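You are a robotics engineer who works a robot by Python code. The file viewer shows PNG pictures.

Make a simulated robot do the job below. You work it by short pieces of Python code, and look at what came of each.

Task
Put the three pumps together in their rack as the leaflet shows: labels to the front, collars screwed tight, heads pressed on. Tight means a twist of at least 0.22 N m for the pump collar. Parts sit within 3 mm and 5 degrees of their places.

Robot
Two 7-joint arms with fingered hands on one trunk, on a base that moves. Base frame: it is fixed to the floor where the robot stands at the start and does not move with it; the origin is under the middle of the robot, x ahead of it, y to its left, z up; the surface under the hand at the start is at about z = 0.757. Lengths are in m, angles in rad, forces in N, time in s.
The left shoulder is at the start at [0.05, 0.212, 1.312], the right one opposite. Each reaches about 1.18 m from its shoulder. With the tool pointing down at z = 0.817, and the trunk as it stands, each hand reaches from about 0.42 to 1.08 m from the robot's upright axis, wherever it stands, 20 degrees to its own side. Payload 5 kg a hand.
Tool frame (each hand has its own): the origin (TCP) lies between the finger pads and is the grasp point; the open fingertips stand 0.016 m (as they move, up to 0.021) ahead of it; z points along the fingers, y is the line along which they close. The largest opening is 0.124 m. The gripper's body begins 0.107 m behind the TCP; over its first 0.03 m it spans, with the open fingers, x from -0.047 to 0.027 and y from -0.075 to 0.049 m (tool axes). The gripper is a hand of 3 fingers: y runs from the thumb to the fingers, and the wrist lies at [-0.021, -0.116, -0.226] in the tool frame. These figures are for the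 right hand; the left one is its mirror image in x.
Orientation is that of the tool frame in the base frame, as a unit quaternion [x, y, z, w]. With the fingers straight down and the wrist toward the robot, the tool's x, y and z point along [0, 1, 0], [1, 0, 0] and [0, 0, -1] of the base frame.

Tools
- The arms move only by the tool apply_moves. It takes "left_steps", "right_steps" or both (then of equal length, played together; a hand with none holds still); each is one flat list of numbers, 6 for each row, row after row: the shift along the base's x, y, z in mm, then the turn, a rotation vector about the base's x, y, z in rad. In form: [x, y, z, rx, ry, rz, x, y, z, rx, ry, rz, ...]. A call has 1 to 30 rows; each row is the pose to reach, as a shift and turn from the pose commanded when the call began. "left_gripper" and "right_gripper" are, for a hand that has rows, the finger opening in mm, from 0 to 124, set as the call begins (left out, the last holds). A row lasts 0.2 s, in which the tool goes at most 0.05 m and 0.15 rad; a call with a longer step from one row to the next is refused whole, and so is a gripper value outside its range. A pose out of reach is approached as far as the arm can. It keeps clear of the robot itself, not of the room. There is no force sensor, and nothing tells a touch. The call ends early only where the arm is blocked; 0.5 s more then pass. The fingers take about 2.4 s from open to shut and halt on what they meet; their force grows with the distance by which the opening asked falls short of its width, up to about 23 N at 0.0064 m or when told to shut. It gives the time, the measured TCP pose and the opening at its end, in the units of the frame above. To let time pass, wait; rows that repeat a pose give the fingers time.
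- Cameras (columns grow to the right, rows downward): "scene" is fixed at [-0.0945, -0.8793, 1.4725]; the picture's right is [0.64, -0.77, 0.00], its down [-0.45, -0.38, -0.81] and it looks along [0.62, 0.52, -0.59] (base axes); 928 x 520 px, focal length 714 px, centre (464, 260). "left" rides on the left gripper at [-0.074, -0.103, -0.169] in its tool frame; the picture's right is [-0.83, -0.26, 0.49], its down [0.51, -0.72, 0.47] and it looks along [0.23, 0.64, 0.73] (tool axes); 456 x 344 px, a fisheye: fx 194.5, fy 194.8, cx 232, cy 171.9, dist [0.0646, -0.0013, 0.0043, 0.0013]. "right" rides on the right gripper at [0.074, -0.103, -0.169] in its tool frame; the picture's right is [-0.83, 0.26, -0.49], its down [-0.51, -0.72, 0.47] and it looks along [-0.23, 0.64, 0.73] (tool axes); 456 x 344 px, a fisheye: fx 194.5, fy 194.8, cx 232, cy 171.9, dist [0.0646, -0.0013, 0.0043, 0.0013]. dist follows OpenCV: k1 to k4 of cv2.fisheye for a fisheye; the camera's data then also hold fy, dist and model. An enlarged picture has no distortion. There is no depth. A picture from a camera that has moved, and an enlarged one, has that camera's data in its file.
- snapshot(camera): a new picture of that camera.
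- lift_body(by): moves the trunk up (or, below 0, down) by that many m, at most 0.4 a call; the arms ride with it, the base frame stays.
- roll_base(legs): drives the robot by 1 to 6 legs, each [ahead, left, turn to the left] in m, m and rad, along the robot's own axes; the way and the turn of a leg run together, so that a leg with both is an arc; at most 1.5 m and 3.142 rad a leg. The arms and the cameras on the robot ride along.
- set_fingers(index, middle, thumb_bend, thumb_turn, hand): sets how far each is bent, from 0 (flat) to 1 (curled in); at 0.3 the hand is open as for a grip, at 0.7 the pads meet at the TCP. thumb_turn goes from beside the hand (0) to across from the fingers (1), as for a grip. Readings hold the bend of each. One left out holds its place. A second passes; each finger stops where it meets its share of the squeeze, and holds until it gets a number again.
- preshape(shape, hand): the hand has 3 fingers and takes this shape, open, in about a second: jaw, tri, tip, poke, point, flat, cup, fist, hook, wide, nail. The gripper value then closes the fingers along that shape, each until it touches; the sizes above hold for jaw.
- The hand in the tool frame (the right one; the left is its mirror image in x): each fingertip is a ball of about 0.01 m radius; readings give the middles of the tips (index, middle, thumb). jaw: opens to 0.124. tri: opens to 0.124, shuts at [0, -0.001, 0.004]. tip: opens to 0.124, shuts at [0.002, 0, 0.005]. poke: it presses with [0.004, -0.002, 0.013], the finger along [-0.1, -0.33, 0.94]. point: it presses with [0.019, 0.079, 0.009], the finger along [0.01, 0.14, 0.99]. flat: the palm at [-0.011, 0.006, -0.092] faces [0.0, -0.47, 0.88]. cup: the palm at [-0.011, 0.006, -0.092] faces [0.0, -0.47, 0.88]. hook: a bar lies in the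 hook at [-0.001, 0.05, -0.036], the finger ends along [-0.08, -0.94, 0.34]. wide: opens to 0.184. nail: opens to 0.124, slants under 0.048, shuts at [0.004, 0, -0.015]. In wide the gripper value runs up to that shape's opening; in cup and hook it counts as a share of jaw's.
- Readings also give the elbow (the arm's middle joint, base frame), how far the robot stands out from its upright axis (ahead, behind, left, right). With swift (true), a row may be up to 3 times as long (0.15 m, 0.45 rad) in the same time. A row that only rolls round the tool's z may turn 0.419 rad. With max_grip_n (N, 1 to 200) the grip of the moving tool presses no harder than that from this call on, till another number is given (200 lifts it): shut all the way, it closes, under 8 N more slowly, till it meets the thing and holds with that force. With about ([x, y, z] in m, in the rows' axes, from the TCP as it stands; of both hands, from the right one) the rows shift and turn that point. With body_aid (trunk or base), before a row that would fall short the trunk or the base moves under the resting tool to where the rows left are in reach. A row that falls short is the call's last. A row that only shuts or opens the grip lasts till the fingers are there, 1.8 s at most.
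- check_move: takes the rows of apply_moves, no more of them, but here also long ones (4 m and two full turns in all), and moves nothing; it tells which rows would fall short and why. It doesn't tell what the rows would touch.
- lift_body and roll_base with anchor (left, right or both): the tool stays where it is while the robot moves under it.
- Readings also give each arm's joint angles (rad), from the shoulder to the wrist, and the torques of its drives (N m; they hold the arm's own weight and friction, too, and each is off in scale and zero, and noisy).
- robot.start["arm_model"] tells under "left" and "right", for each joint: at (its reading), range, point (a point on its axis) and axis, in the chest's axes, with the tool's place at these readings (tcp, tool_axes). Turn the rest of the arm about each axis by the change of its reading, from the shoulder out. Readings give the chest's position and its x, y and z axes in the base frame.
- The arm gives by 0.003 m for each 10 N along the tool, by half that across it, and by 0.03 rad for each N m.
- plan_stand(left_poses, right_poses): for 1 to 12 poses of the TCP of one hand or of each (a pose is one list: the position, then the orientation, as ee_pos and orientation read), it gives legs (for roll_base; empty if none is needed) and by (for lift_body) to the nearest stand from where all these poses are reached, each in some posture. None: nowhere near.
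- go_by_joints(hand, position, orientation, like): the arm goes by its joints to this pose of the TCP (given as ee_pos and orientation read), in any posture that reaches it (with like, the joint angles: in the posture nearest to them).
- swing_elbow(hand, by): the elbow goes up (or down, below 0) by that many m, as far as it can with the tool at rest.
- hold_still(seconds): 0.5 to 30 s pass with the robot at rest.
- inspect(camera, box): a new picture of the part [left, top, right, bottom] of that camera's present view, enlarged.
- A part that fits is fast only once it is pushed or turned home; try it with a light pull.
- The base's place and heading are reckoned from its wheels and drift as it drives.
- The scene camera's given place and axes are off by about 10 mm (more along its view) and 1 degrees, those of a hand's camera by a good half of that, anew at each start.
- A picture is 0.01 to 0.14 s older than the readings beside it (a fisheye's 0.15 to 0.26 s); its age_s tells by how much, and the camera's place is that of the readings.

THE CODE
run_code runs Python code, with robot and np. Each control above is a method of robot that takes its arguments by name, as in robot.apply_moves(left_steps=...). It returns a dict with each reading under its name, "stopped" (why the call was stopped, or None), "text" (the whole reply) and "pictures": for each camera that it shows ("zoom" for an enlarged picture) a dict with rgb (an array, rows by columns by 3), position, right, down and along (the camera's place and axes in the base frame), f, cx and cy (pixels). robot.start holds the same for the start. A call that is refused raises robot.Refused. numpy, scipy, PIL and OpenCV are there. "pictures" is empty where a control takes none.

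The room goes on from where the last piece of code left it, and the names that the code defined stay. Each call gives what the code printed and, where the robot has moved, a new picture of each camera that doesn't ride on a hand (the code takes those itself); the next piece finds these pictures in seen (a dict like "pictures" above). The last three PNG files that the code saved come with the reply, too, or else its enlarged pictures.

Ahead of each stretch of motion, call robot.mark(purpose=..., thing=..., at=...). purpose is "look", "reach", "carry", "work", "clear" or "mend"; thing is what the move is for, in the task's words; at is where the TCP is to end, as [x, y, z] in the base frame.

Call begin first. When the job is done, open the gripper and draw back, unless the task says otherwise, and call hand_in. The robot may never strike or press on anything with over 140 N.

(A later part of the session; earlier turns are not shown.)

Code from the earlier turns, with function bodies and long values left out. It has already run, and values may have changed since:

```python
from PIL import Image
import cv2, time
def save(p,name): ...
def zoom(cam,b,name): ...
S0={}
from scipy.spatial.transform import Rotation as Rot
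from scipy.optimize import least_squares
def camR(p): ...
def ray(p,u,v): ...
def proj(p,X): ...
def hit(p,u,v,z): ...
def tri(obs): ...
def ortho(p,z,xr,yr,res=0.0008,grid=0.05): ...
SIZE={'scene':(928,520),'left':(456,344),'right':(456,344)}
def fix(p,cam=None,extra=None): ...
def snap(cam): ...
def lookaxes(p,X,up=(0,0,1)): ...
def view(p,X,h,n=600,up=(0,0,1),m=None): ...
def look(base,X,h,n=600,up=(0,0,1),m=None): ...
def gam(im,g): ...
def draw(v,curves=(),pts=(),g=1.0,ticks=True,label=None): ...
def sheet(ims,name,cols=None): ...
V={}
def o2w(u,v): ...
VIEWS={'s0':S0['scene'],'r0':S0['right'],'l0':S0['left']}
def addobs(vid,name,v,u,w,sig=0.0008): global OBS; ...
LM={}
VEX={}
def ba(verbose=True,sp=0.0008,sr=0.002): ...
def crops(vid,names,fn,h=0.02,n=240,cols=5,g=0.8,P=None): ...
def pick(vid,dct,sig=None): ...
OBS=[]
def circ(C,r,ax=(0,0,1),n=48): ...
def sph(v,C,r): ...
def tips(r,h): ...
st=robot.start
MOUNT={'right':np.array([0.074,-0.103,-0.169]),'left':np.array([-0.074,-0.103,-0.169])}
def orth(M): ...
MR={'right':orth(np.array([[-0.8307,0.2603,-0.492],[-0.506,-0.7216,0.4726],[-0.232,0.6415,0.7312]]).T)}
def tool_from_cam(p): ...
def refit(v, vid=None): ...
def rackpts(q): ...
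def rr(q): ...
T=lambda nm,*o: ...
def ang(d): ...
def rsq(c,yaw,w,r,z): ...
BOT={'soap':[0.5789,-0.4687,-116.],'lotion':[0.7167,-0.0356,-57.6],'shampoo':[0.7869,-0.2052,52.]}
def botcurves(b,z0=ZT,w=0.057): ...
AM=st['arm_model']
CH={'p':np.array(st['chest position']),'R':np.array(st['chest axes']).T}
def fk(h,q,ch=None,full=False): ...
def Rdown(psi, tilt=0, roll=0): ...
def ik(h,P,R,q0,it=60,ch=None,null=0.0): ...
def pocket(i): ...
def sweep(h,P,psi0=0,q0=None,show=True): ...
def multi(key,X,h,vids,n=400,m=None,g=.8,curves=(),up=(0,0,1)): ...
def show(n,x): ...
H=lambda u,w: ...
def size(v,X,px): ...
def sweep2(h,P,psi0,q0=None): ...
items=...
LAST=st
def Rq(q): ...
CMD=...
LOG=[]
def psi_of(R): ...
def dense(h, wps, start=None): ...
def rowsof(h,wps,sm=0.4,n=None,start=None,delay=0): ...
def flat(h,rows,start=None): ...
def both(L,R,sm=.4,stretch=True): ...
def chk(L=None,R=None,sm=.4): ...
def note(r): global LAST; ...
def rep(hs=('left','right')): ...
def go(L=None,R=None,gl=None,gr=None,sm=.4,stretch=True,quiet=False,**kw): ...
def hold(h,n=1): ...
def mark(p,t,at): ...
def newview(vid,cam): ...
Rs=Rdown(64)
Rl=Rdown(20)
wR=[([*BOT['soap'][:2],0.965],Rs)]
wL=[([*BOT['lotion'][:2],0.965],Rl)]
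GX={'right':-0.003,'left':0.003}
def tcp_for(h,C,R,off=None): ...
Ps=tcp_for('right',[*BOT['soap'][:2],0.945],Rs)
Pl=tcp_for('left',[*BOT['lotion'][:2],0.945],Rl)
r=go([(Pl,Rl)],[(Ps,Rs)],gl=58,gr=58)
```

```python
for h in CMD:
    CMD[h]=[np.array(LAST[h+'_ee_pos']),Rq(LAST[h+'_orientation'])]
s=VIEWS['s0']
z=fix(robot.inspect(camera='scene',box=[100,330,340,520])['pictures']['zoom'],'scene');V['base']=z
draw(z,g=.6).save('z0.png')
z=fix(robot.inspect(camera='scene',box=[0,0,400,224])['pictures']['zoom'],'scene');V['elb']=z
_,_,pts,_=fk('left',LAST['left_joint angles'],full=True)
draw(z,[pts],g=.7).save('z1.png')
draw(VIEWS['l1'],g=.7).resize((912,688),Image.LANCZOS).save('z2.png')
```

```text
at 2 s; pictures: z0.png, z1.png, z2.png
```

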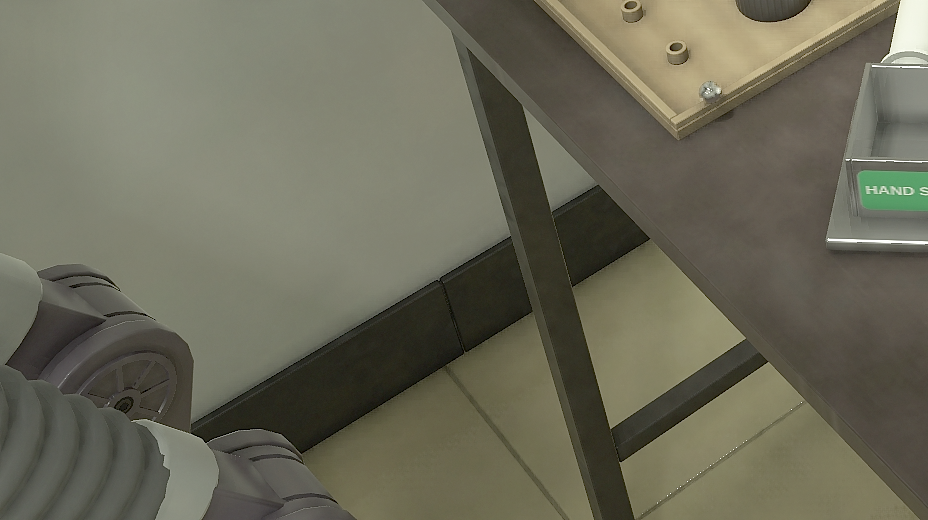

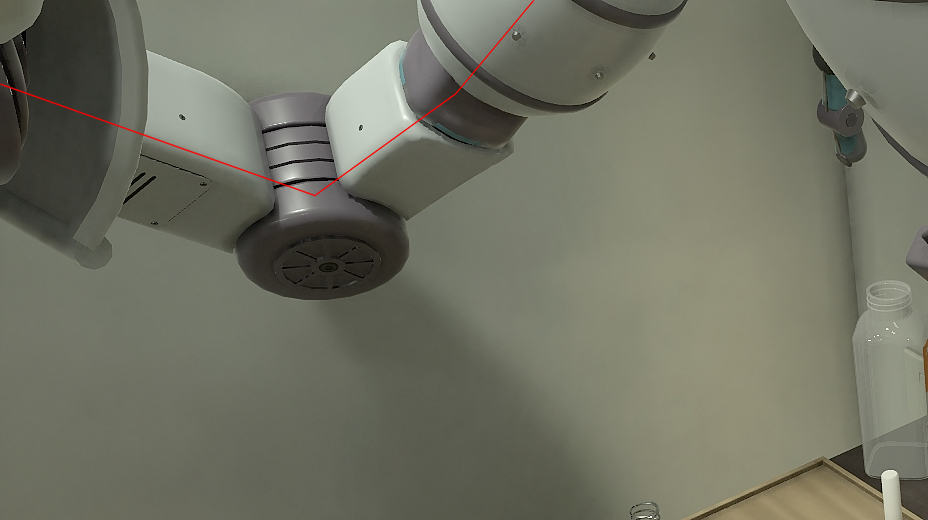

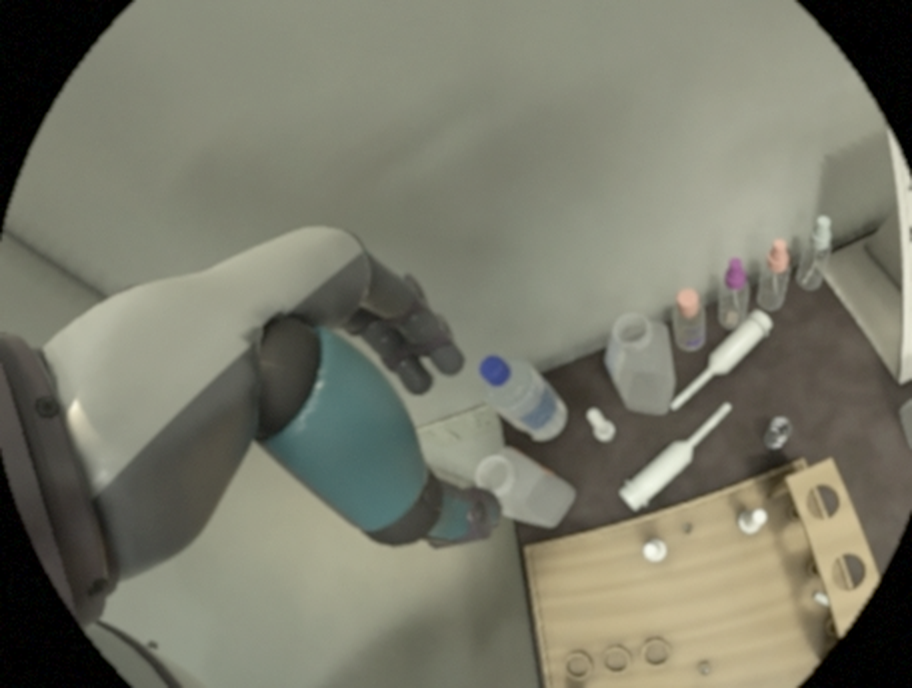

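```python
z=V['base']
w1,w2,w3=hit(z,304,452,0),hit(z,464,352,0),hit(z,648,240,0);print(w1,w2,w3,ang(w3-w1))
d=(w3-w1)/np.linalg.norm(w3-w1);nW=np.array([d[1],-d[0],0])  # into the room
print('elbow to skirting foot plane',(np.array(LAST['left_elbow'])-w1)@nW,'at start',(np.array(st['left_elbow'])-w1)@nW,'shoulder',(np.array([.05,.212,1.3])-w1)@nW)
# room corner from two cameras
e=V['elb'];a_=ray(e,848,170);l1=VIEWS['l1'];b_=ray(l1,30,135)
A=np.array([a_[:2],-b_[:2]]).T;t=np.linalg.solve(A,(l1['position']-e['position'])[:2]);cor=e['position'][:2]+t[0]*a_[:2];print('corner',cor,(np.r_[cor,0]-w1)@nW)
```

```text
[0.2369 0.3398 0.    ] [0.3917 0.3206 0.    ] [0.5873 0.293  0.    ] -7.6062290426385895
elbow to skirting foot plane 0.06883441787358846 at start 0.09148089667092273 shoulder 0.15140532598611883
corner [0.9025 0.2021] 0.04839042564954996
at 2 s; pictures: none, as the robot has not moved
```

```python
qn=[1.6,0.6,-1.5,1.7,0.6,-1.2,1.0]
print(fk('right',qn,full=True)[:3])
def rng_(h,P,psi0,q0):
    o=sweep(h,P,psi0,q0,show=False)
    if not o: return None
    return (min(o),max(o)),np.round(o[psi0],2),np.round(fk(h,o[psi0],full=True)[2][3],2)
items['shampoo']=[.7876,-.205,.905];items['P1']=[*pocket(1),.94]
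for k,P in items.items(): print(k,rng_('right',P,50,qn))
```

```text
(array([ 0.808 , -0.0657,  0.9302]), array([[-0.1925,  0.9748,  0.1123],
       [ 0.9661,  0.2082, -0.1524],
       [-0.1721,  0.0791, -0.9818]]), array([[ 0.0482, -0.1279,  1.3131],
       [ 0.0482, -0.2116,  1.313 ],
       [ 0.1608, -0.2927,  1.2766],
       [ 0.4438, -0.4523,  1.1877],
       [ 0.5382, -0.343 ,  1.1678],
       [ 0.674 , -0.076 ,  1.1461],
       [ 0.7112, -0.0758,  1.1056]]))
soap ((-130, 205), array([ 1.25,  1.48, -1.25,  1.82,  1.88, -0.73, -0.78]), array([ 0.12, -0.68,  1.27]))
lotion ((-115, 230), array([ 1.45,  0.71, -1.34,  1.76,  1.11, -0.92,  0.18]), array([ 0.4 , -0.5 ,  1.15]))
bA ((-100, 265), array([ 1.01,  1.53, -1.47,  2.21,  1.04, -0.33, -0.05]), array([ 0.08, -0.69,  1.27]))
bB ((-115, 220), array([ 1.29,  0.89, -1.39,  1.71,  1.16, -0.68, -0.05]), array([ 0.32, -0.56,  1.13]))
bC ((-135, 200), array([ 1.29,  0.86, -1.3 ,  1.46,  1.46, -0.71, -0.43]), array([ 0.33, -0.55,  1.12]))
ballA ((-100, 280), array([ 1.11,  1.08, -1.44,  2.2 ,  0.64, -0.72,  0.45]), array([ 0.23, -0.62,  1.13]))
ballB ((-105, 235), array([ 1.24,  0.99, -1.41,  1.88,  1.04, -0.66,  0.08]), array([ 0.28, -0.59,  1.14]))
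ballC ((15, 285), array([ 0.84,  1.53, -1.47,  2.4 ,  0.35, -0.4 ,  0.55]), array([ 0.08, -0.69,  1.27]))
sT ((-120, 215), array([ 1.26,  1.11, -1.34,  1.72,  1.47, -0.64, -0.39]), array([ 0.25, -0.62,  1.17]))
s1 ((-80, 280), array([ 1.18,  0.79, -1.46,  2.19,  0.55, -0.97,  0.63]), array([ 0.32, -0.53,  1.07]))
s2 ((-85, 295), array([ 1.13,  0.92, -1.46,  2.27,  0.52, -0.93,  0.62]), array([ 0.28, -0.57,  1.09]))
p3 ((-125, 210), array([ 1.37,  0.76, -1.33,  1.55,  1.27, -0.78, -0.14]), array([ 0.37, -0.51,  1.13]))
c1 ((-100, 300), array([ 1.03,  1.14, -1.46,  2.35,  0.46, -0.78,  0.58]), array([ 0.2 , -0.63,  1.13]))
c3 ((-110, 285), array([ 0.99,  1.38, -1.45,  2.33,  0.6 , -0.53,  0.4 ]), array([ 0.13, -0.67,  1.22]))
h1 ((-85, 315), array([ 1.07,  0.82, -1.51,  2.33,  0.36, -1.05,  0.74]), array([ 0.29, -0.54,  1.05]))
h3 ((-95, 310), array([ 1.02,  1.05, -1.47,  2.38,  0.4 , -0.89,  0.66]), array([ 0.22, -0.61,  1.11]))
P0 ((30, 245), array([ 1.15,  1.9 , -1.4 ,  2.4 ,  1.71, -0.43, -0.6 ]), array([-0.04, -0.68,  1.4 ]))
P2 ((-130, 210), array([ 1.33,  1.79, -1.43,  2.02,  2.09, -0.67, -1.01]), array([-0.01, -0.69,  1.36]))
shampoo ((-140, 205), array([ 1.44,  0.84, -1.25,  1.54,  1.44, -0.89, -0.29]), array([ 0.36, -0.55,  1.17]))
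P1 ((-15, 225), array([ 1.28,  1.86, -1.44,  2.22,  1.94, -0.56, -0.84]), array([-0.03, -0.68,  1.38]))
at 2 s; pictures: none, as the robot has not moved
```

```python
def jac(h,q):
    p,r,pts,ax=fk(h,q,full=True);return np.vstack([np.cross(ax,p-pts).T,ax.T])
for h in['left','right']:
    q0=np.array(st[h+'_joint angles']);q1=np.array(LAST[h+'_joint angles']);J=jac(h,(q0+q1)/2);n_=np.linalg.svd(J)[2][-1]
    print(h,'dq',q1-q0,'null',n_,'comp',n_@(q1-q0))
WALL=(w1-0.013*nW,nW)
def wall_d(P): return (np.asarray(P)-WALL[0])@WALL[1]
qL=np.array(LAST['left_joint angles']);tgt=np.array([.48,-.3,.82])
def handpts(h,P,R):
    sx=1 if h=='right' else -1
    loc=np.array([[0,.05,.005],[0,-.05,.005],[0,.04,-.09],[-.01*sx,-.02,-.13],[.074*sx,-.103,-.169],[-.021*sx,-.116,-.226]]);return P+loc@R.T
def cost(q):
    P,R,pts,ax=fk('left',q,full=True);hp=handpts('left',P,R);cam=P+R@MOUNT['left'];al=R@MR['left'][:,2];d=tgt-cam;d/=np.linalg.norm(d)
    o=[0.05*(q-qL),[3*max(0,np.arccos(al@d)-.3)],[20*max(0,.16-wall_d(pts[3]))],20*np.maximum(0,.15-wall_d(hp))]
    # out of the right hand's room: high, or back and to the left
    o.append(20*np.maximum(0,np.minimum(1.36-hp[:,2],np.maximum(0.16-hp[:,1],0)*2)));o.append(20*np.maximum(0,hp[:,0]-.58));o.append(20*np.maximum(0,.30-hp[:,0]))
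    o.append([20*max(0,1.0-pts[3][2]) if pts[3][0]>.25 else 0])
    rg=np.array(AM['left']['range']);o.append(5*np.maximum(0,rg[:,0]+.15-q));o.append(5*np.maximum(0,q-rg[:,1]+.1))
    return np.concatenate(o)
rs=np.random.RandomState(0);sols=[]
for k in range(14):
    s_=least_squares(cost,qL+rs.randn(7)*.6*(k>0),max_nfev=80);sols.append((s_.cost,s_.x))
for c,q in sorted(sols,key=lambda x:x[0])[:6]:
    P,R,pts,ax=fk('left',q,full=True);print(round(c,4),np.round(q,2),'tcp',np.round(P,2),'z',np.round(R[:,2],2),'elbow',np.round(pts[3],2),'wrist',np.round(pts[5],2))
```

```text
left dq [ 0.023  0.052 -0.063 -0.01   0.039  0.026  0.094] null [ 0.3219  0.352  -0.4073 -0.0001  0.5452  0.103   0.5466] comp 0.12668646131205535
right dq [-0.092 -0.045  0.092 -0.068 -0.057  0.107 -0.077] null [-0.0591  0.0378  0.015   0.     -0.6929  0.0148  0.7173] comp -0.00903144945883315
0.0026 [ 1.79 -0.07 -0.79  1.82  1.47 -1.86  1.21] tcp [ 0.42 -0.27  1.38] z [-0.48 -0.13 -0.87] elbow [0.52 0.15 1.28] wrist [ 0.46 -0.15  1.6 ]
0.0026 [ 1.79 -0.07 -0.79  1.82  1.47 -1.86  1.21] tcp [ 0.42 -0.27  1.38] z [-0.48 -0.13 -0.87] elbow [0.52 0.15 1.28] wrist [ 0.46 -0.15  1.6 ]
0.0026 [ 1.79 -0.07 -0.79  1.83  1.46 -1.86  1.26] tcp [ 0.42 -0.27  1.38] z [-0.49 -0.16 -0.86] elbow [0.52 0.15 1.28] wrist [ 0.46 -0.15  1.6 ]
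0.0029 [ 1.87 -0.09 -0.84  1.54  1.5  -1.86  1.03] tcp [ 0.51 -0.29  1.38] z [-0.53 -0.06 -0.85] elbow [0.52 0.14 1.32] wrist [ 0.56 -0.19  1.61]
0.0044 [ 2.04 -0.06 -0.95  1.86  1.64 -1.86  0.03] tcp [ 0.4  -0.23  1.38] z [ 0.31  0.28 -0.91] elbow [0.52 0.15 1.4 ] wrist [ 0.37 -0.19  1.63]
0.0054 [ 2.1  -0.06 -0.98  1.89  1.65 -1.86 -0.29] tcp [ 0.4  -0.22  1.39] z [ 0.54  0.21 -0.81] elbow [0.51 0.15 1.42] wrist [ 0.34 -0.2   1.63]
at 2 s; pictures: none, as the robot has not moved
```

```python
tgt=np.array([.45,-.28,.82])
def cost(q):
    P,R,pts,ax=fk('left',q,full=True);hp=handpts('left',P,R);cam=P+R@MOUNT['left'];al=R@MR['left'][:,2];d=tgt-cam;d/=np.linalg.norm(d)
    o=[0.05*(q-qL),[1.0*max(0,np.arccos(al@d)-.55)],[20*max(0,.15-wall_d(pts[3]))],20*np.maximum(0,.13-wall_d(hp)),[20*max(0,.19-pts[3][1])]]
    o.append(20*np.maximum(0,0.09-hp[:,1]));o.append(20*np.maximum(0,hp[:,0]-.50));o.append(20*np.maximum(0,.25-hp[:,0]));o.append(20*np.maximum(0,1.15-hp[:,2]))
    o.append([20*max(0,pts[3][2]-1.0)])
    rg=np.array(AM['left']['range']);o.append(5*np.maximum(0,rg[:,0]+.2-q));o.append(5*np.maximum(0,q-rg[:,1]+.1))
    return np.concatenate(o)
sols=[]
for k in range(14):
    s_=least_squares(cost,qL+rs.randn(7)*.6*(k>0),max_nfev=80);sols.append((s_.cost,s_.x))
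sols.sort(key=lambda x:x[0])
for c,q in sols[:6]:
    P,R,pts,ax=fk('left',q,full=True);cam=P+R@MOUNT['left'];al=R@MR['left'][:,2];d=tgt-cam;d/=np.linalg.norm(d)
    print(round(c,4),np.round(q,2),'tcp',np.round(P,2),'z',np.round(R[:,2],2),'elbow',np.round(pts[3],2),'wrist',np.round(pts[5],2),'cam',np.round(cam,2),round(np.degrees(np.arccos(al@d))))
qP=sols[0][1]
for t in np.linspace(0,1,9):
    P,R,pts,ax=fk('left',qL+(qP-qL)*t,full=True);hp=handpts('left',P,R);print(np.round(P,2),np.round(pts[3],2),'wall elbow %.3f wrist %.3f hand %.3f'%(wall_d(pts[3]),wall_d(pts[5]),wall_d(hp).min()),'low %.2f'%hp[:,2].min())
```

```text
0.2114 [ 1.13 -0.06 -0.01  2.22  2.71 -1.83  1.47] tcp [0.26 0.14 1.42] z [-0.95  0.27 -0.14] elbow [0.41 0.18 1.  ] wrist [0.51 0.19 1.43] cam [0.44 0.2  1.52] 59
0.2114 [ 1.13 -0.06 -0.01  2.22  2.71 -1.83  1.47] tcp [0.26 0.14 1.42] z [-0.95  0.27 -0.14] elbow [0.41 0.18 1.  ] wrist [0.51 0.19 1.43] cam [0.44 0.2  1.52] 59
0.2114 [ 1.13 -0.06 -0.01  2.22  2.71 -1.83  1.47] tcp [0.26 0.14 1.42] z [-0.95  0.27 -0.14] elbow [0.41 0.18 1.  ] wrist [0.51 0.19 1.43] cam [0.44 0.2  1.52] 59
0.2114 [ 1.13 -0.06 -0.01  2.22  2.71 -1.83  1.47] tcp [0.26 0.14 1.42] z [-0.95  0.27 -0.14] elbow [0.41 0.18 1.  ] wrist [0.51 0.19 1.43] cam [0.44 0.2  1.52] 59
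0.4598 [ 1.13 -0.06  0.    2.23  2.77 -1.84 -2.82] tcp [0.27 0.09 1.44] z [-0.76 -0.46  0.45] elbow [0.41 0.18 1.  ] wrist [0.5  0.2  1.44] cam [0.49 0.09 1.42] 79
1.2617 [ 1.15 -0.03 -0.32  2.21 -2.82 -1.83 -0.06] tcp [0.3  0.23 1.38] z [-0.62  0.46 -0.64] elbow [0.42 0.18 1.01] wrist [0.49 0.07 1.43] cam [0.5  0.18 1.41] 98
[ 0.69 -0.08  1.07] [0.42 0.25 1.02] wall elbow 0.082 wrist 0.370 hand 0.361 low 1.06
[ 0.64 -0.12  1.1 ] [0.42 0.24 1.01] wall elbow 0.090 wrist 0.345 hand 0.345 low 1.08
[ 0.59 -0.15  1.14] [0.42 0.23 1.01] wall elbow 0.098 wrist 0.318 hand 0.318 low 1.13
[ 0.52 -0.16  1.2 ] [0.42 0.22 1.01] wall elbow 0.106 wrist 0.287 hand 0.287 low 1.18
[ 0.46 -0.14  1.26] [0.42 0.21 1.01] wall elbow 0.114 wrist 0.256 hand 0.255 low 1.25
[ 0.39 -0.1   1.32] [0.42 0.21 1.01] wall elbow 0.121 wrist 0.222 hand 0.222 low 1.31
[ 0.34 -0.03  1.37] [0.42 0.2  1.01] wall elbow 0.129 wrist 0.189 hand 0.189 low 1.36
[0.29 0.05 1.41] [0.41 0.19 1.  ] wall elbow 0.136 wrist 0.155 hand 0.155 low 1.40
[0.26 0.14 1.42] [0.41 0.18 1.  ] wall elbow 0.144 wrist 0.123 hand 0.122 low 1.42
at 2 s; pictures: none, as the robot has not moved
```

```python
qS=np.array([0.2,0.0,0.0,2.3,0.0,-0.8,0.5])
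def cost(q):
    P,R,pts,ax=fk('left',q,full=True);hp=handpts('left',P,R);cam=P+R@MOUNT['left'];al=R@MR['left'][:,2];d=tgt-cam;d/=np.linalg.norm(d)
    o=[0.03*(q-qL),[0.3*max(0,np.arccos(al@d)-.6)],[20*max(0,.15-wall_d(pts[3]))],[20*max(0,.13-wall_d(pts[5]))],20*np.maximum(0,.11-wall_d(hp)),[20*max(0,.21-pts[3][1])]]
    o.append(20*np.maximum(0,0.11-hp[:,1]));o.append(20*np.maximum(0,hp[:,0]-.60));o.append(20*np.maximum(0,.2-hp[:,0]));o.append(20*np.maximum(0,0.95-hp[:,2]))
    o.append([20*max(0,pts[3][2]-0.9)])
    rg=np.array(AM['left']['range']);o.append(5*np.maximum(0,rg[:,0]+.25-q));o.append(5*np.maximum(0,q-rg[:,1]+.15))
    return np.concatenate(o)
sols=[]
for k in range(14):
    s_=least_squares(cost,qS+rs.randn(7)*.4*(k>0),max_nfev=80);sols.append((s_.cost,s_.x))
sols.sort(key=lambda x:x[0])
for c,q in sols[:8:2]:
    P,R,pts,ax=fk('left',q,full=True);cam=P+R@MOUNT['left'];al=R@MR['left'][:,2];d=tgt-cam;d/=np.linalg.norm(d)
    print(round(c,4),np.round(q,2),'tcp',np.round(P,2),'z',np.round(R[:,2],2),'elbow',np.round(pts[3],2),'wrist',np.round(pts[5],2),'cam',np.round(cam,2),round(np.degrees(np.arccos(al@d))))
qP=sols[0][1]
for t in np.linspace(0,1,9):
    P,R,pts,ax=fk('left',qL+(qP-qL)*t,full=True);hp=handpts('left',P,R);print(np.round(P,2),np.round(pts[3],2),'wall elbow %.3f wrist %.3f hand %.3f'%(wall_d(pts[3]),wall_d(pts[5]),wall_d(hp).min()),'low %.2f'%hp[:,2].min())
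```

```text
0.0104 [-0.25 -0.   -0.02  2.37  0.82 -0.22  1.42] tcp [0.49 0.14 1.01] z [ 0.68 -0.61  0.41] elbow [-0.19  0.21  0.9 ] wrist [0.25 0.2  0.95] cam [0.3  0.23 1.04] 57
0.0137 [ 0.46  0.01 -0.05  2.38  0.24 -1.76 -0.36] tcp [0.56 0.13 0.96] z [ 0.14  0.05 -0.99] elbow [0.14 0.21 0.84] wrist [0.44 0.2  1.17] cam [0.41 0.11 1.11] 60
0.0137 [ 0.46  0.01 -0.05  2.37  0.19 -1.76 -0.76] tcp [0.56 0.16 0.95] z [ 0.27  0.27 -0.92] elbow [0.14 0.21 0.84] wrist [0.44 0.2  1.17] cam [0.4  0.14 1.08] 61
0.0155 [-0.03  0.09 -0.2   2.37 -0.28 -0.55  2.85] tcp [0.57 0.13 1.02] z [ 0.83 -0.38  0.41] elbow [-0.09  0.25  0.86] wrist [0.32 0.15 1.  ] cam [0.38 0.22 1.06] 64
[ 0.69 -0.08  1.07] [0.42 0.25 1.02] wall elbow 0.082 wrist 0.370 hand 0.361 low 1.06
[ 0.67 -0.12  1.03] [0.37 0.24 0.95] wall elbow 0.095 wrist 0.344 hand 0.344 low 1.02
[ 0.64 -0.15  1.01] [0.3  0.24 0.9 ] wall elbow 0.108 wrist 0.316 hand 0.316 low 1.00
[ 0.62 -0.16  1.  ] [0.22 0.23 0.87] wall elbow 0.123 wrist 0.286 hand 0.286 low 0.99
[ 0.6  -0.14  1.  ] [0.14 0.23 0.84] wall elbow 0.138 wrist 0.256 hand 0.256 low 0.99
[ 0.58 -0.1   1.01] [0.06 0.22 0.83] wall elbow 0.153 wrist 0.227 hand 0.226 low 1.00
[ 0.56 -0.04  1.01] [-0.03  0.22  0.84] wall elbow 0.169 wrist 0.198 hand 0.198 low 0.99
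[0.53 0.05 1.01] [-0.11  0.21  0.86] wall elbow 0.184 wrist 0.172 hand 0.161 low 0.96
[0.49 0.14 1.01] [-0.19  0.21  0.9 ] wall elbow 0.198 wrist 0.147 hand 0.110 low 0.95
at 2 s; pictures: none, as the robot has not moved
```

```python
qP=np.array([0.62,0.0,-0.05,2.36,0.3,-1.7,-0.2])
def jpath(h,q0,q1,n=7):
    for t in np.linspace(0,1,n):
        P,R,pts,ax=fk(h,np.array(q0)+(np.array(q1)-q0)*t,full=True);hp=handpts(h,P,R);print(np.round(P,2),'psi %.0f'%psi_of(R),'z',np.round(R[:,2],2),'elbow',np.round(pts[3],2),'wrist',np.round(pts[5],2),('wall %.3f %.3f %.3f'%(wall_d(pts[3]),wall_d(pts[5]),wall_d(hp).min()) if h=='left' else ''),'low %.2f'%hp[:,2].min())
jpath('left',qL,qP)
def sync(hs=('left','right')):
    for h in hs: CMD[h]=[np.array(LAST[h+'_ee_pos']),Rq(LAST[h+'_orientation'])]
def gbj(h,P,R,like):
    r=robot.go_by_joints(hand=h,position=[float(x) for x in P],orientation=[float(x) for x in Rot.from_matrix(R).as_quat()],like=[float(x) for x in like]);note(r)
    if r['stopped']: print('STOPPED',r['stopped']);sync()
    else: CMD[h]=[np.array(P,float),orth(R)]
    LOG.append((r['time_s'],{h:(CMD[h][0].copy(),CMD[h][1].copy()) for h in CMD},{k:v for k,v in r.items() if k!='pictures'}))
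    rep([h]);return r
def go(L=None,R=None,gl=None,gr=None,sm=.4,stretch=True,quiet=False,**kw):
    rows=both(L,R,sm,stretch);n=len(next(iter(rows.values())));parts=-(-n//30);cuts=np.round(np.linspace(0,n,parts+1)).astype(int)
    for a,b in zip(cuts[:-1],cuts[1:]):
        args={h+'_steps':flat(h,rows[h][a:b]) for h in rows}
        if a==0:
            if gl is not None: args['left_gripper']=float(gl)
            if gr is not None: args['right_gripper']=float(gr)
        r=robot.apply_moves(**args,**kw);note(r)
        for h in rows: CMD[h]=[rows[h][b-1][0].copy(),rows[h][b-1][1].copy()]
        if r['stopped']:
            rep(list(rows));sync();raise RuntimeError('STOPPED '+str(r['stopped']))
        LOG.append((r['time_s'],{h:(CMD[h][0].copy(),CMD[h][1].copy()) for h in CMD},{k:v for k,v in r.items() if k!='pictures'}))
    if not quiet: print(n,'rows');rep(list(rows))
    return r
P,R=fk('left',qP)
mark('mend','left arm away from the side wall',P)
r=gbj('left',P,R,qP)
assert not r['stopped']
mark('reach','hand soap bottle',Ps)
r=go(R=[(Ps,Rs)],gr=58)
rep(['left'])
newview('r2','right');newview('l2','left')
for h,v in[('left','l2'),('right','r2')]:
    Pt,Rt=tool_from_cam(VIEWS[v]);print(h,(Pt-CMD[h][0])*1000,Rot.from_matrix(Rt@CMD[h][1].T).as_rotvec()*1000)
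sheet([draw(VIEWS[v]).resize((684,516),Image.LANCZOS) for v in['l2','r2']],'z0.png')
```

```text
[ 0.69 -0.08  1.07] psi 2 z [ 0.    0.01 -1.  ] elbow [0.42 0.25 1.02] wrist [ 0.57 -0.07  1.29] wall 0.082 0.370 0.361 low 1.06
[ 0.68 -0.07  1.07] psi -6 z [ 0.01 -0.05 -1.  ] elbow [0.4  0.24 0.98] wrist [ 0.56 -0.03  1.3 ] wall 0.092 0.335 0.336 low 1.07
[ 0.66 -0.05  1.07] psi -12 z [ 0.03 -0.09 -1.  ] elbow [0.37 0.23 0.95] wrist [0.55 0.01 1.29] wall 0.102 0.296 0.296 low 1.07
[ 0.65 -0.03  1.07] psi -17 z [ 0.08 -0.13 -0.99] elbow [0.33 0.23 0.93] wrist [0.53 0.06 1.28] wall 0.113 0.254 0.254 low 1.06
[0.64 0.01 1.07] psi -21 z [ 0.14 -0.14 -0.98] elbow [0.29 0.22 0.9 ] wrist [0.51 0.1  1.27] wall 0.123 0.210 0.211 low 1.06
[0.63 0.05 1.06] psi -23 z [ 0.22 -0.14 -0.97] elbow [0.26 0.22 0.88] wrist [0.49 0.15 1.25] wall 0.134 0.168 0.168 low 1.05
[0.62 0.1  1.05] psi -25 z [ 0.29 -0.1  -0.95] elbow [0.21 0.21 0.86] wrist [0.46 0.19 1.23] wall 0.145 0.129 0.129 low 1.03
STOPPED stopped (left hand): the arm was blocked; the commanded pose is now the measured one
left t 3.4 cmd [ 0.6919 -0.0841  1.066 ] psi 1.3 err mm [0. 0. 0.] mrad [0. 0. 0.] w 0.0573 q [ 1.15  0.1  -0.73  1.91  0.18 -1.96  0.81] elbow [0.41 0.23 1.  ]
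Traceback (most recent call last):
  File "code29", line 32, in <module>
    assert not r['stopped']
           ^^^^^^^^^^^^^^^^
AssertionError
at 3 s; pictures: scene
```

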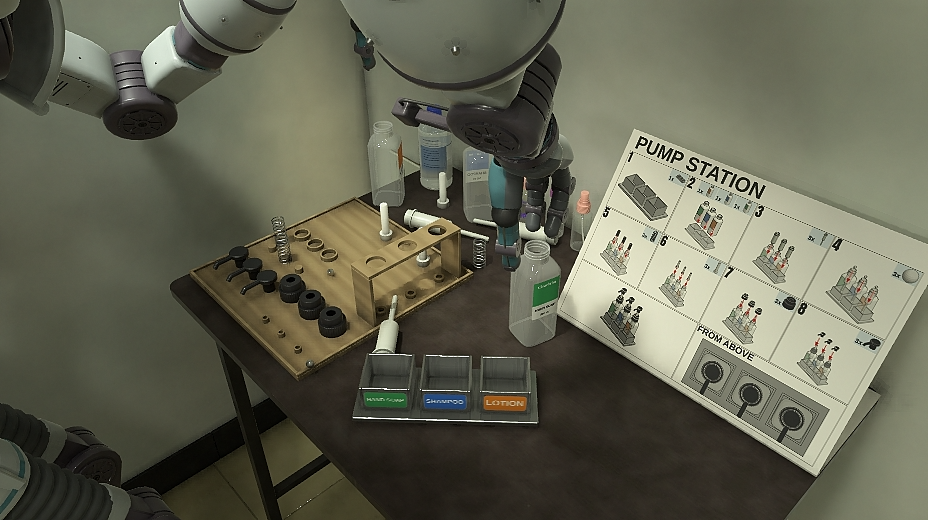

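```python
print(r['text'])
z=fix(robot.inspect(camera='scene',box=[0,0,330,185])['pictures']['zoom'],'scene');V['elb']=z
_,_,pts,ax=fk('left',LAST['left_joint angles'],full=True);print(pts,ax,[round(wall_d(p),3) for p in pts])
draw(z,[pts],g=.6).save('z0.png')
newview('r2','right');draw(VIEWS['r2'],g=.7).resize((912,688),Image.LANCZOS).save('z1.png')
```

```text
time_s: 3.4
left_ee_pos: [0.6919, -0.0841, 1.066]
left_orientation: [0.699, 0.715, 0.003, 0.008]
left_gripper_width: 0.0573
left_shape: jaw
left_bend: [0.52, 0.51, 0.51, 1.0]
left_fingertips: [[-0.0079, 0.0376, 0.0048], [0.0146, 0.0387, 0.0058], [0.0003, -0.0394, 0.0032]]
left_joint angles: [1.154, 0.099, -0.731, 1.913, 0.178, -1.958, 0.812]
left_joint torques: [36.16, -3.69, 11.0, 9.08, -0.99, 1.38, 0.31]
left_elbow: [0.414, 0.2346, 1.001]
right_ee_pos: [0.458, -0.5315, 1.0194]
right_orientation: [0.636, 0.772, -0.001, -0.001]
right_gripper_width: 0.0574
right_shape: jaw
right_bend: [0.51, 0.51, 0.51, 1.0]
right_fingertips: [[0.0078, 0.0386, 0.0052], [-0.0149, 0.0388, 0.0051], [-0.0002, -0.0392, 0.0034]]
right_joint angles: [0.342, 2.25, -0.744, 2.227, 0.234, -0.024, 1.667]
right_joint torques: [10.65, 37.09, 10.97, -5.0, -0.35, -0.24, 0.49]
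right_elbow: [0.0743, -0.5997, 1.5917]
trunk travel left (down, up): [-0.499, 0.064]
robot x, y, heading: [-0.0017, 0.0011, -0.0]
stands out: [0.775, 0.26, 0.319, 0.695]
chest position: [0.0307, -0.0032, 1.3192]
chest axes: [[0.9416, -0.002, -0.3367], [0.0027, 1.0, 0.0014], [0.3367, -0.0022, 0.9416]]
stopped (left hand): the arm was blocked; the commanded pose is now the measured one
[[ 0.0499  0.1247  1.3126]
 [ 0.0501  0.2085  1.3128]
 [ 0.1536  0.2226  1.2143]
 [ 0.4153  0.2314  1.0025]
 [ 0.4866  0.1333  1.0834]
 [ 0.572  -0.0651  1.292 ]
 [ 0.606  -0.0647  1.2487]] [[-0.0027 -1.     -0.0014]
 [ 0.689  -0.0028  0.7247]
 [-0.7215 -0.0978  0.6855]
 [-0.4088 -0.739  -0.5355]
 [-0.2845  0.6607 -0.6946]
 [-0.5558 -0.7041 -0.442 ]
 [-0.6158 -0.0085  0.7878]] [np.float64(0.251), np.float64(0.168), np.float64(0.14), np.float64(0.097), np.float64(0.185), np.float64(0.37), np.float64(0.365)]
at 3 s; pictures: z0.png, z1.png
```

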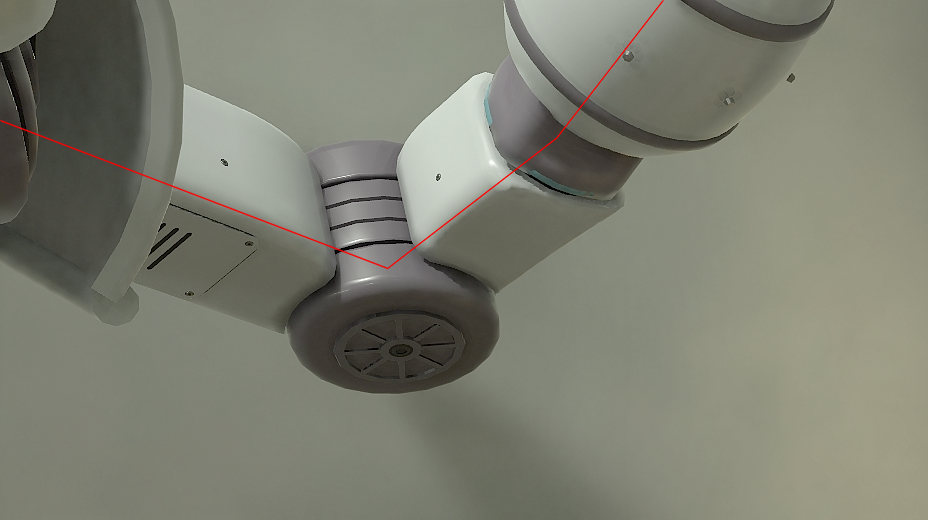

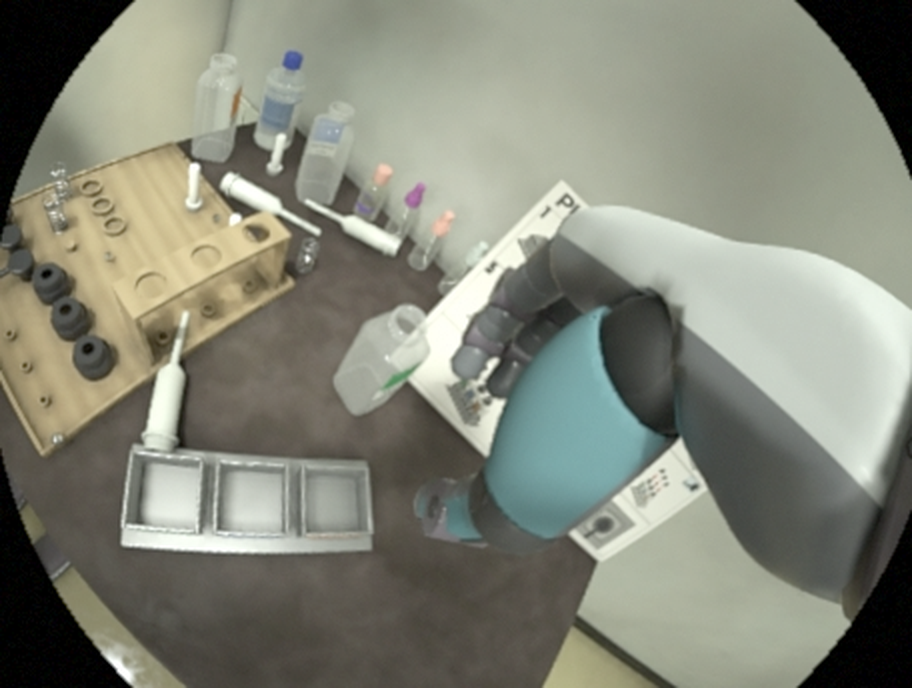

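```python
a=cv2.cvtColor(VIEWS['r1']['rgb'],cv2.COLOR_RGB2GRAY).astype(np.float32);b=cv2.cvtColor(VIEWS['r2']['rgb'],cv2.COLOR_RGB2GRAY).astype(np.float32)
print('shift of the right picture between the two stops',cv2.phaseCorrelate(a[60:280,10:190],b[60:280,10:190]))
sync()
mark('reach','hand soap bottle',Ps)
r=go(R=[(Ps,Rs)],gr=58)
rep(['left']);print([ (k,r[k]) for k in ['robot x, y, heading','chest position','stands out']])
newview('r3','right');newview('l3','left')
for h,v in[('left','l3'),('right','r3')]:
    Pt,Rt=tool_from_cam(VIEWS[v]);print(h,(Pt-CMD[h][0])*1000,Rot.from_matrix(Rt@CMD[h][1].T).as_rotvec()*1000)
sheet([draw(VIEWS[v]).resize((684,516),Image.LANCZOS) for v in['l3','r3']],'z0.png')
```

```text
shift of the right picture between the two stops ((-0.4644633329411647, 0.4577878813535534), 1.028439577832634)
9 rows
right t 5.6 cmd [ 0.5758 -0.4676  0.949 ] psi 64.0 err mm [0.5 2.6 0.7] mrad [ 1. -2. -0.] w 0.0574 q [-0.33  2.16 -0.07  1.79 -0.06  0.56  1.34] elbow [ 0.24 -0.62  1.49]
left t 5.6 cmd [ 0.6919 -0.0841  1.066 ] psi 1.3 err mm [1.1 2.4 1.3] mrad [ 0. -3.  0.] w 0.0573 q [ 1.15  0.1  -0.73  1.91  0.18 -1.96  0.81] elbow [0.41 0.23 1.  ]
[('robot x, y, heading', [-0.0017, 0.0011, -0.0]), ('chest position', [0.0312, -0.001, 1.3178]), ('stands out', [0.775, 0.26, 0.321, 0.715])]
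left [0.3602 3.1466 0.8835] [ 1.3918 -0.9275 -2.2783]
right [ 1.0105  0.2914 -0.5047] [ 1.1888 -3.7841  1.0293]
at 6 s; pictures: scene, z0.png
```

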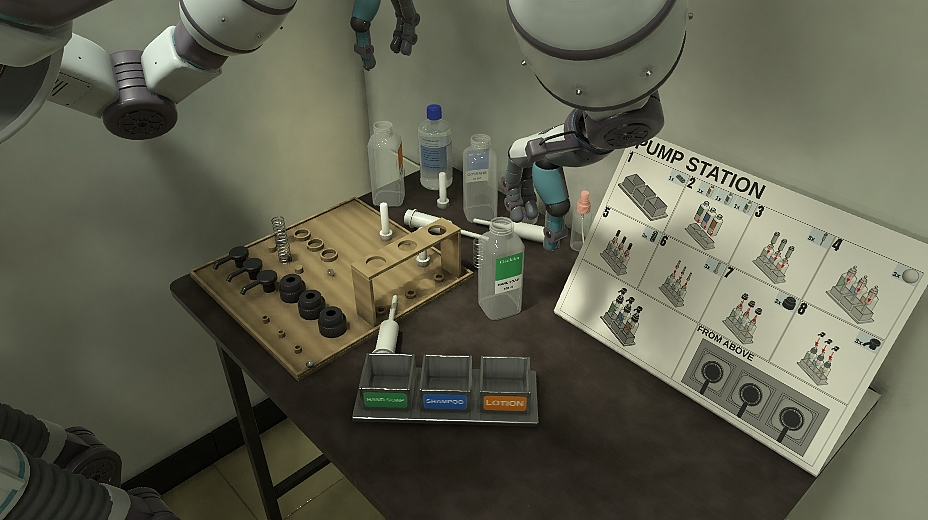

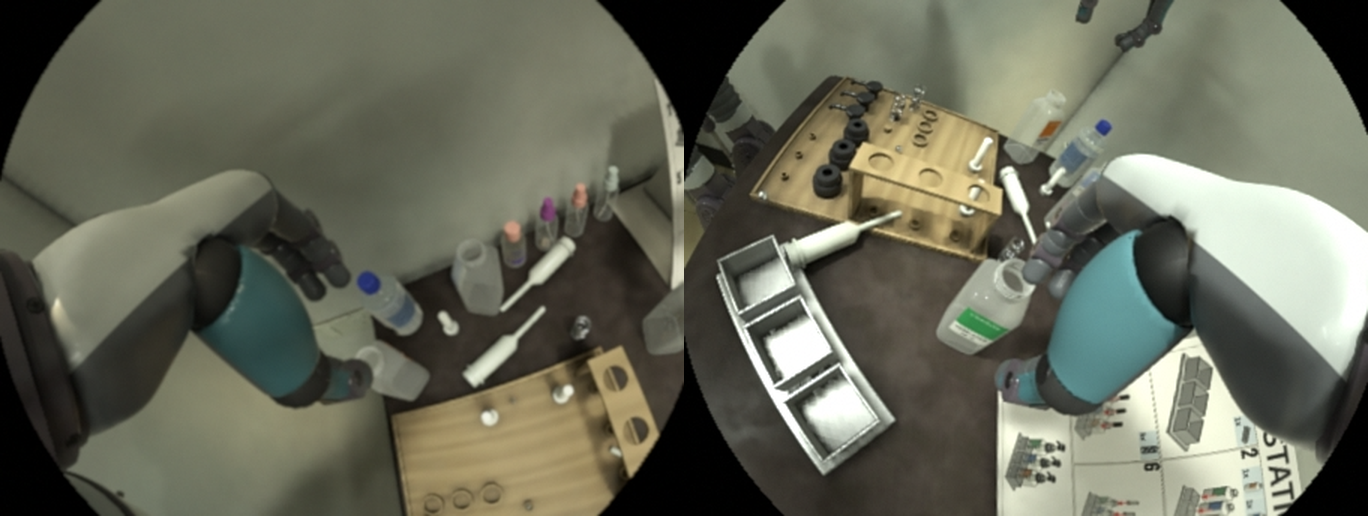

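```python
from scipy.ndimage import map_coordinates, gaussian_filter
SHAPE={**{f'ring{i}':[('c',.0146),('c',.01195)] for i in(1,2,3)},**{k:[('c',.0143)] for k in('holeF','holeM','holeN')},**{k:[('s',.0058)] for k in('ballA','ballB','ballC')},
 'peg2':[('c',.0066)],'pegB3':[('c',.0053),('c',.0033)],'collar3':[('c',.0070)],'collar2':[('c',.0070)],'collar1':[('c',.0070)]}
def shapecurves(v,X,sh): return [sph(v,X,r) if k=='s' else circ(X,r) for k,r in sh]
def edgefit(v,curves,rad,step=1.0,closed=True):
    g=gaussian_filter(np.log(v['rgb'].astype(float)+12),(1.2,1.2,0));gy,gx=np.gradient(g,axis=(0,1))
    uv=[];nr=[]
    for c in curves:
        u=proj(v,c)-.5;t=np.gradient(u,axis=0);t/=np.linalg.norm(t,axis=1)[:,None]+1e-9;uv.append(u);nr.append(np.c_[t[:,1],-t[:,0]])
    uv=np.concatenate(uv);nr=np.concatenate(nr)
    def score(D):
        p=uv[None]+D[:,None];co=[p[...,1],p[...,0]];s=0
        for ch in range(3): s=s+(map_coordinates(gx[...,ch],co,order=1)*nr[:,0]+map_coordinates(gy[...,ch],co,order=1)*nr[:,1])**2
        return np.sqrt(np.sqrt(s)).mean(1)
    a=np.arange(-rad,rad+.1,step);D=np.array(np.meshgrid(a,a)).reshape(2,-1).T;s=score(D);d=D[s.argmax()];q=s.max()/np.median(s)
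    a=np.arange(-1,1.1,.25)*step;D=d+np.array(np.meshgrid(a,a)).reshape(2,-1).T;d=D[score(D).argmax()]
    return d,q
def shifted(v,X,d):
    u=proj(v,X)+d;return v['position']+ray(v,*u)*np.linalg.norm(np.array(X)-v['position'])
def vlook(vid,X,h,n,m=None,up=(0,0,1)):
    v=look(VIEWS[vid],X,h,n,up=up,m=m);return view(fix(v['src'],extra=VEX.get(vid)),X,h,n,up=up,m=m)
def inview(vid,X,mar=12):
    p=VIEWS[vid];u=proj(p,X);W,H=SIZE[p['cam']];d=np.array(X)-p['position'];d/=np.linalg.norm(d)
    return mar<u[0]<W-mar and mar<u[1]<H-mar and d@p['along']>0.45
def auto(vid,names=None,rad=0.006,n=160,h=.022,qmin=1.35):
    ims=[];got={}
    for nm in names or [k for k in SHAPE if k in LM]:
        if not inview(vid,LM[nm]): continue
        v=vlook(vid,LM[nm],h,n);d,q=edgefit(v,shapecurves(v,LM[nm],SHAPE[nm]),rad/h*n/2)
        X=shifted(v,LM[nm],d);ok=q>qmin
        if ok: addobs(vid,nm,v,*proj(v,X),sig=0.0004 if v['cam']=='scene' else 0.0008)
        ims.append(draw(v,[(c,(255,0,0) if ok else (0,0,255)) for c in shapecurves(v,X,SHAPE[nm])],g=.8,label=f'{vid} {nm} {q:.2f}'))
    return ims
def drop(vid,*names):
    global OBS
    OBS=[o for o in OBS if not(o[0]==vid and o[1] in names)]
for i,(a_,b_) in enumerate([((201,92),(284,55)),((300,211),(296,223))]):
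    addobs('s0',f'collar{i+1}',V[('collars','s0')],a_[0]+.5,a_[1]+.5,.0005);addobs('r0',f'collar{i+1}',V[('collars','r0')],b_[0]+.5,b_[1]+.5,.001)
_=ba(False)
sheet(auto('r3')+auto('l3'),'z0.png',8)
sheet(multi('soap2',[0.595,-0.405,0.835],0.07,['s0','r3','l3'],400,560),'z1.png')
d=cv2.absdiff(snap('scene')['rgb'],S0['scene']['rgb']);Image.fromarray(np.clip(d.astype(int)*4,0,255).astype(np.uint8)).save('z2.png')
```

```text
at 6 s; pictures: z0.png, z1.png, z2.png
```

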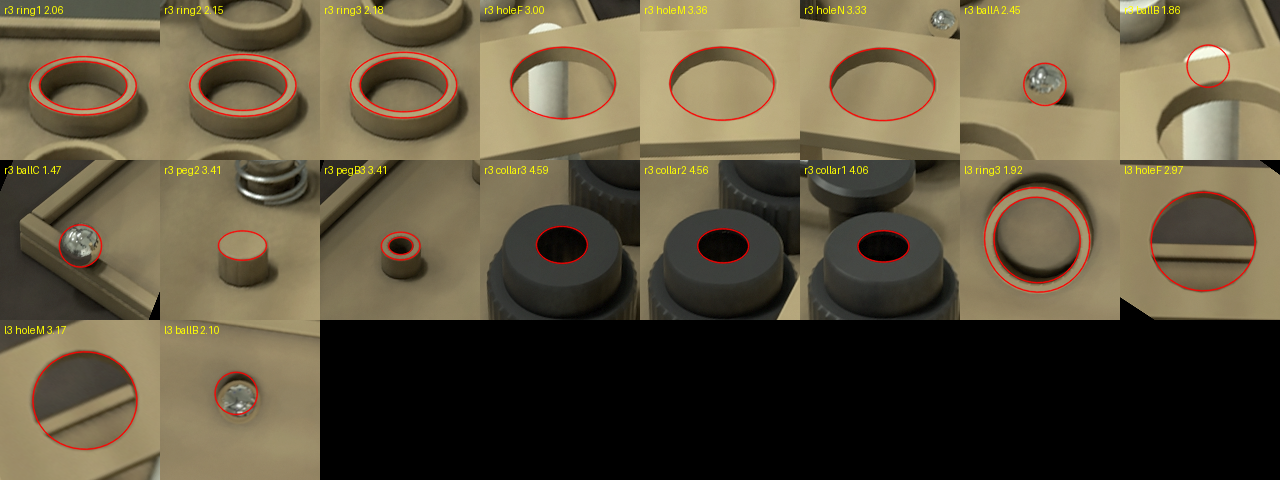

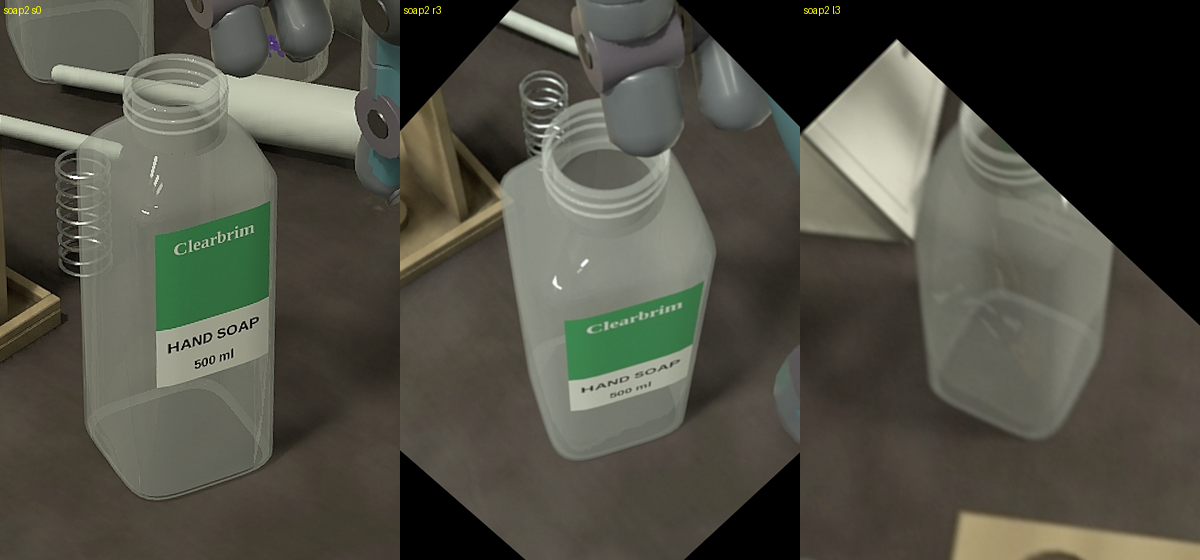

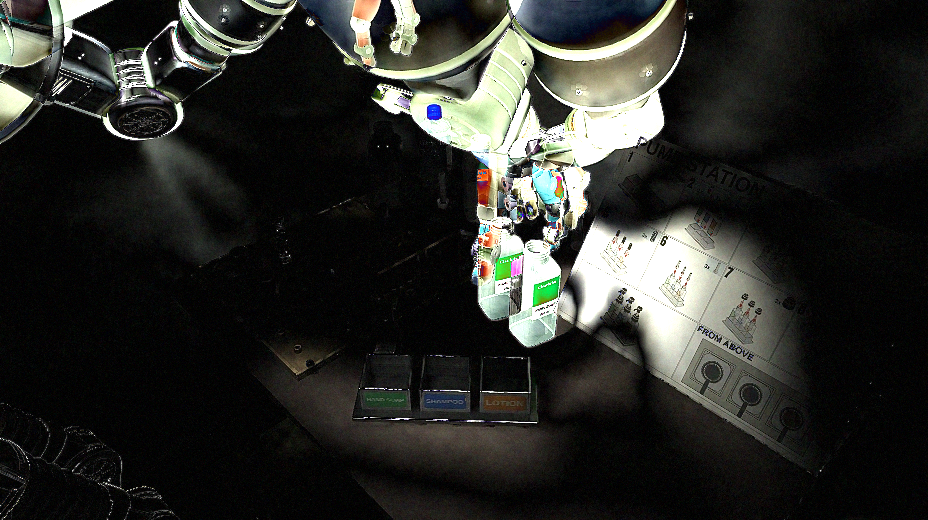

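```python
drop('r3','ballB');drop('l3','ballB')
import inspect as _i
sd=ba(sp=0.001,sr=0.002)
for k in['s0','r3']: V[('soap2',k)]=refit(V[('soap2',k)],k)
top=show('top',T('soap2',('s0',175.5,79.5),('r3',206,144)))
l=[show('lab',T('soap2',('s0',*a_),('r3',b_[0]-400,b_[1]))) for a_,b_ in[((156,235),(565,321)),((270,202),(703,281)),((157,388),(570,411)),((267,353),(688,379))]]
print(ang(l[1]-l[0])-90,ang(l[3]-l[2])-90)
for k in['s0','r3']:
    p=[(156,235),(270,202),(157,388),(267,353)] if k=='s0' else [(165,321),(303,281),(170,411),(288,379)]
    v=V[('soap2',k)];print(k,ang(hit(v,*p[1],.876)-hit(v,*p[0],.876))-90,ang(hit(v,*p[3],.811)-hit(v,*p[2],.811))-90)
for n in ['ballA','ballB','ballC','trayNR','trayFR','collar3','pis1','pis3','holeM']: print(n,LM[n],np.round(sd[n]*1000,1))
```

```text
scene [  8.9  -1.  -29.6  -8.4   5.3  10.3] +- [2.5 2.1 2.8 2.3 2.5 2.3]
left [ 0.5 -3.1  6.1 -4.4 -0.  -5. ] +- [1.  0.9 1.3 3.2 3.5 2.7]
right [ 4.6  0.8 17.4  0.7 -1.2  1.2] +- [0.7 0.8 1.1 2.5 2.5 2.5]
l0 [ 0.1 -0.  -0.6  0.7  0.3  0.5]
l3 [ 0.2 -0.3  0.2 -0.6 -0.4 -1.1]
r0 [-0.7 -0.3 -0.1  0.2  0.2 -0.2]
r3 [ 0.  -0.4  0.   0.4 -0.4  0.9]
rms mm 0.2679161318850451 [('r0', 'tip_r0_2', np.float64(1.1)), ('l0', 'tip_l0_2', np.float64(0.9)), ('l0', 'tip_l0_0', np.float64(1.1)), ('r3', 'ballA', np.float64(0.3)), ('r0', 'tip_r0_0', np.float64(0.6)), ('r0', 'tip_r0_1', np.float64(0.6))]
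top [ 0.5855 -0.4088  0.9237] [5.7, 5.7]
lab [ 0.5548 -0.4227  0.8848] [5.7, 5.7]
lab [ 0.5885 -0.4444  0.8892] [4.9, 4.9]
lab [ 0.5547 -0.4224  0.8203] [5.4, 5.4]
lab [ 0.5889 -0.4447  0.8248] [5.5, 5.5]
-122.80616260965881 -122.99665630253725
s0 -118.61809585885773 -117.9253194032668
r3 -117.21942540998245 -119.24707774928825
ballA [ 0.4768 -0.1346  0.7699] [1.2 1.2 1.6]
ballB [ 0.6196 -0.1718  0.7699] [1.2 1.1 1.6]
ballC [ 0.3117 -0.2752  0.7744] [1.2 1.1 1.5]
trayNR [ 0.2888 -0.2731  0.756 ] [1.2 1.2 1.6]
trayFR [ 0.6258 -0.3181  0.7689] [1.2 1.  1.8]
collar3 [ 0.3896 -0.2357  0.7946] [1.1 1.1 1.5]
pis1 [ 0.6118 -0.1312  0.8349] [1.1 1.1 1.5]
pis3 [ 0.765  -0.1327  0.8276] [1.5 1.3 1.8]
holeM [ 0.5207 -0.2738  0.8617] [0.9 0.8 1.2]
at 6 s; pictures: none, as the robot has not moved
```

```python
def multi(key,X,h,vids,n=400,m=None,g=.8,curves=(),up=(0,0,1)):
    ims=[]
    for vid in vids:
        v=vlook(vid,X,h,n,m,up);V[(key,vid)]=v;ims.append(draw(v,curves,g=g,label=f'{key} {vid}'))
    return ims
for k in['s0','r3']: print(k,V[('soap2',k)]['position'],V[('soap2',k)]['src']['age_s'],VIEWS[k]['position'])
print(hit(V[('soap2','s0')],176,80,.915),hit(V[('soap2','r3')],206,144,.915))
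sheet(multi('soap3',[0.59,-0.41,0.835],0.07,['s0','r3'],400,560,curves=botcurves([.585,-.41,-118.])),'z1.png')
```

```text
s0 [-0.1067 -0.901   1.4908] 0.095 [-0.1067 -0.901   1.4908]
r3 [ 0.4776 -0.5204  1.1062] 0.173 [ 0.4772 -0.5205  1.1063]
[ 0.5955 -0.3949  0.915 ] [ 0.5923 -0.4093  0.915 ]
at 6 s; pictures: z1.png
```

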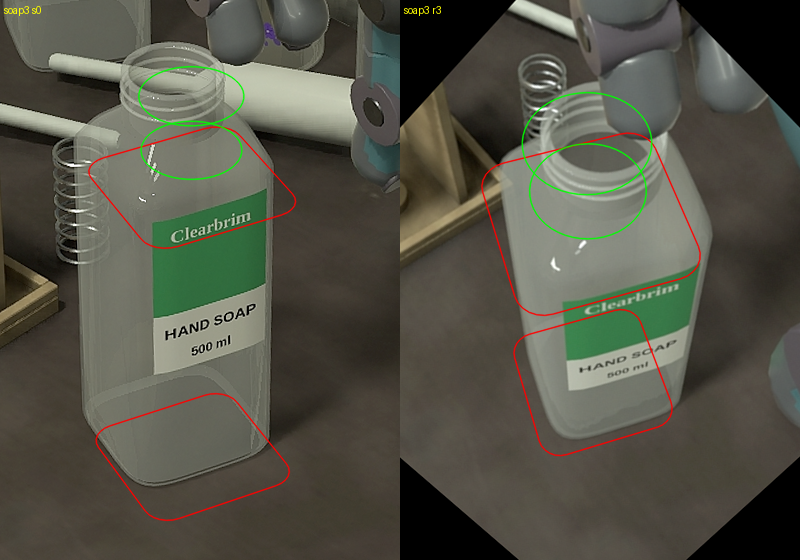

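```python
mark('look','hand soap bottle',CMD['right'][0])
r=robot.hold_still(seconds=0.8);note(r);rep()
newview('r4','right')
sheet(multi('soap3',[0.60,-0.39,0.835],0.08,['s0','r4'],500,640),'z1.png')
```

```text
left t 6.6 cmd [ 0.6919 -0.0841  1.066 ] psi 1.3 err mm [1.4 2.2 1. ] mrad [ 0. -3.  0.] w 0.0573 q [ 1.15  0.1  -0.73  1.91  0.18 -1.96  0.81] elbow [0.41 0.23 1.  ]
right t 6.6 cmd [ 0.5758 -0.4676  0.949 ] psi 64.0 err mm [0.6 2.5 0.4] mrad [ 3. -5. -2.] w 0.0574 q [-0.33  2.15 -0.07  1.79 -0.06  0.56  1.34] elbow [ 0.24 -0.61  1.49]
at 7 s; pictures: scene, z1.png
```

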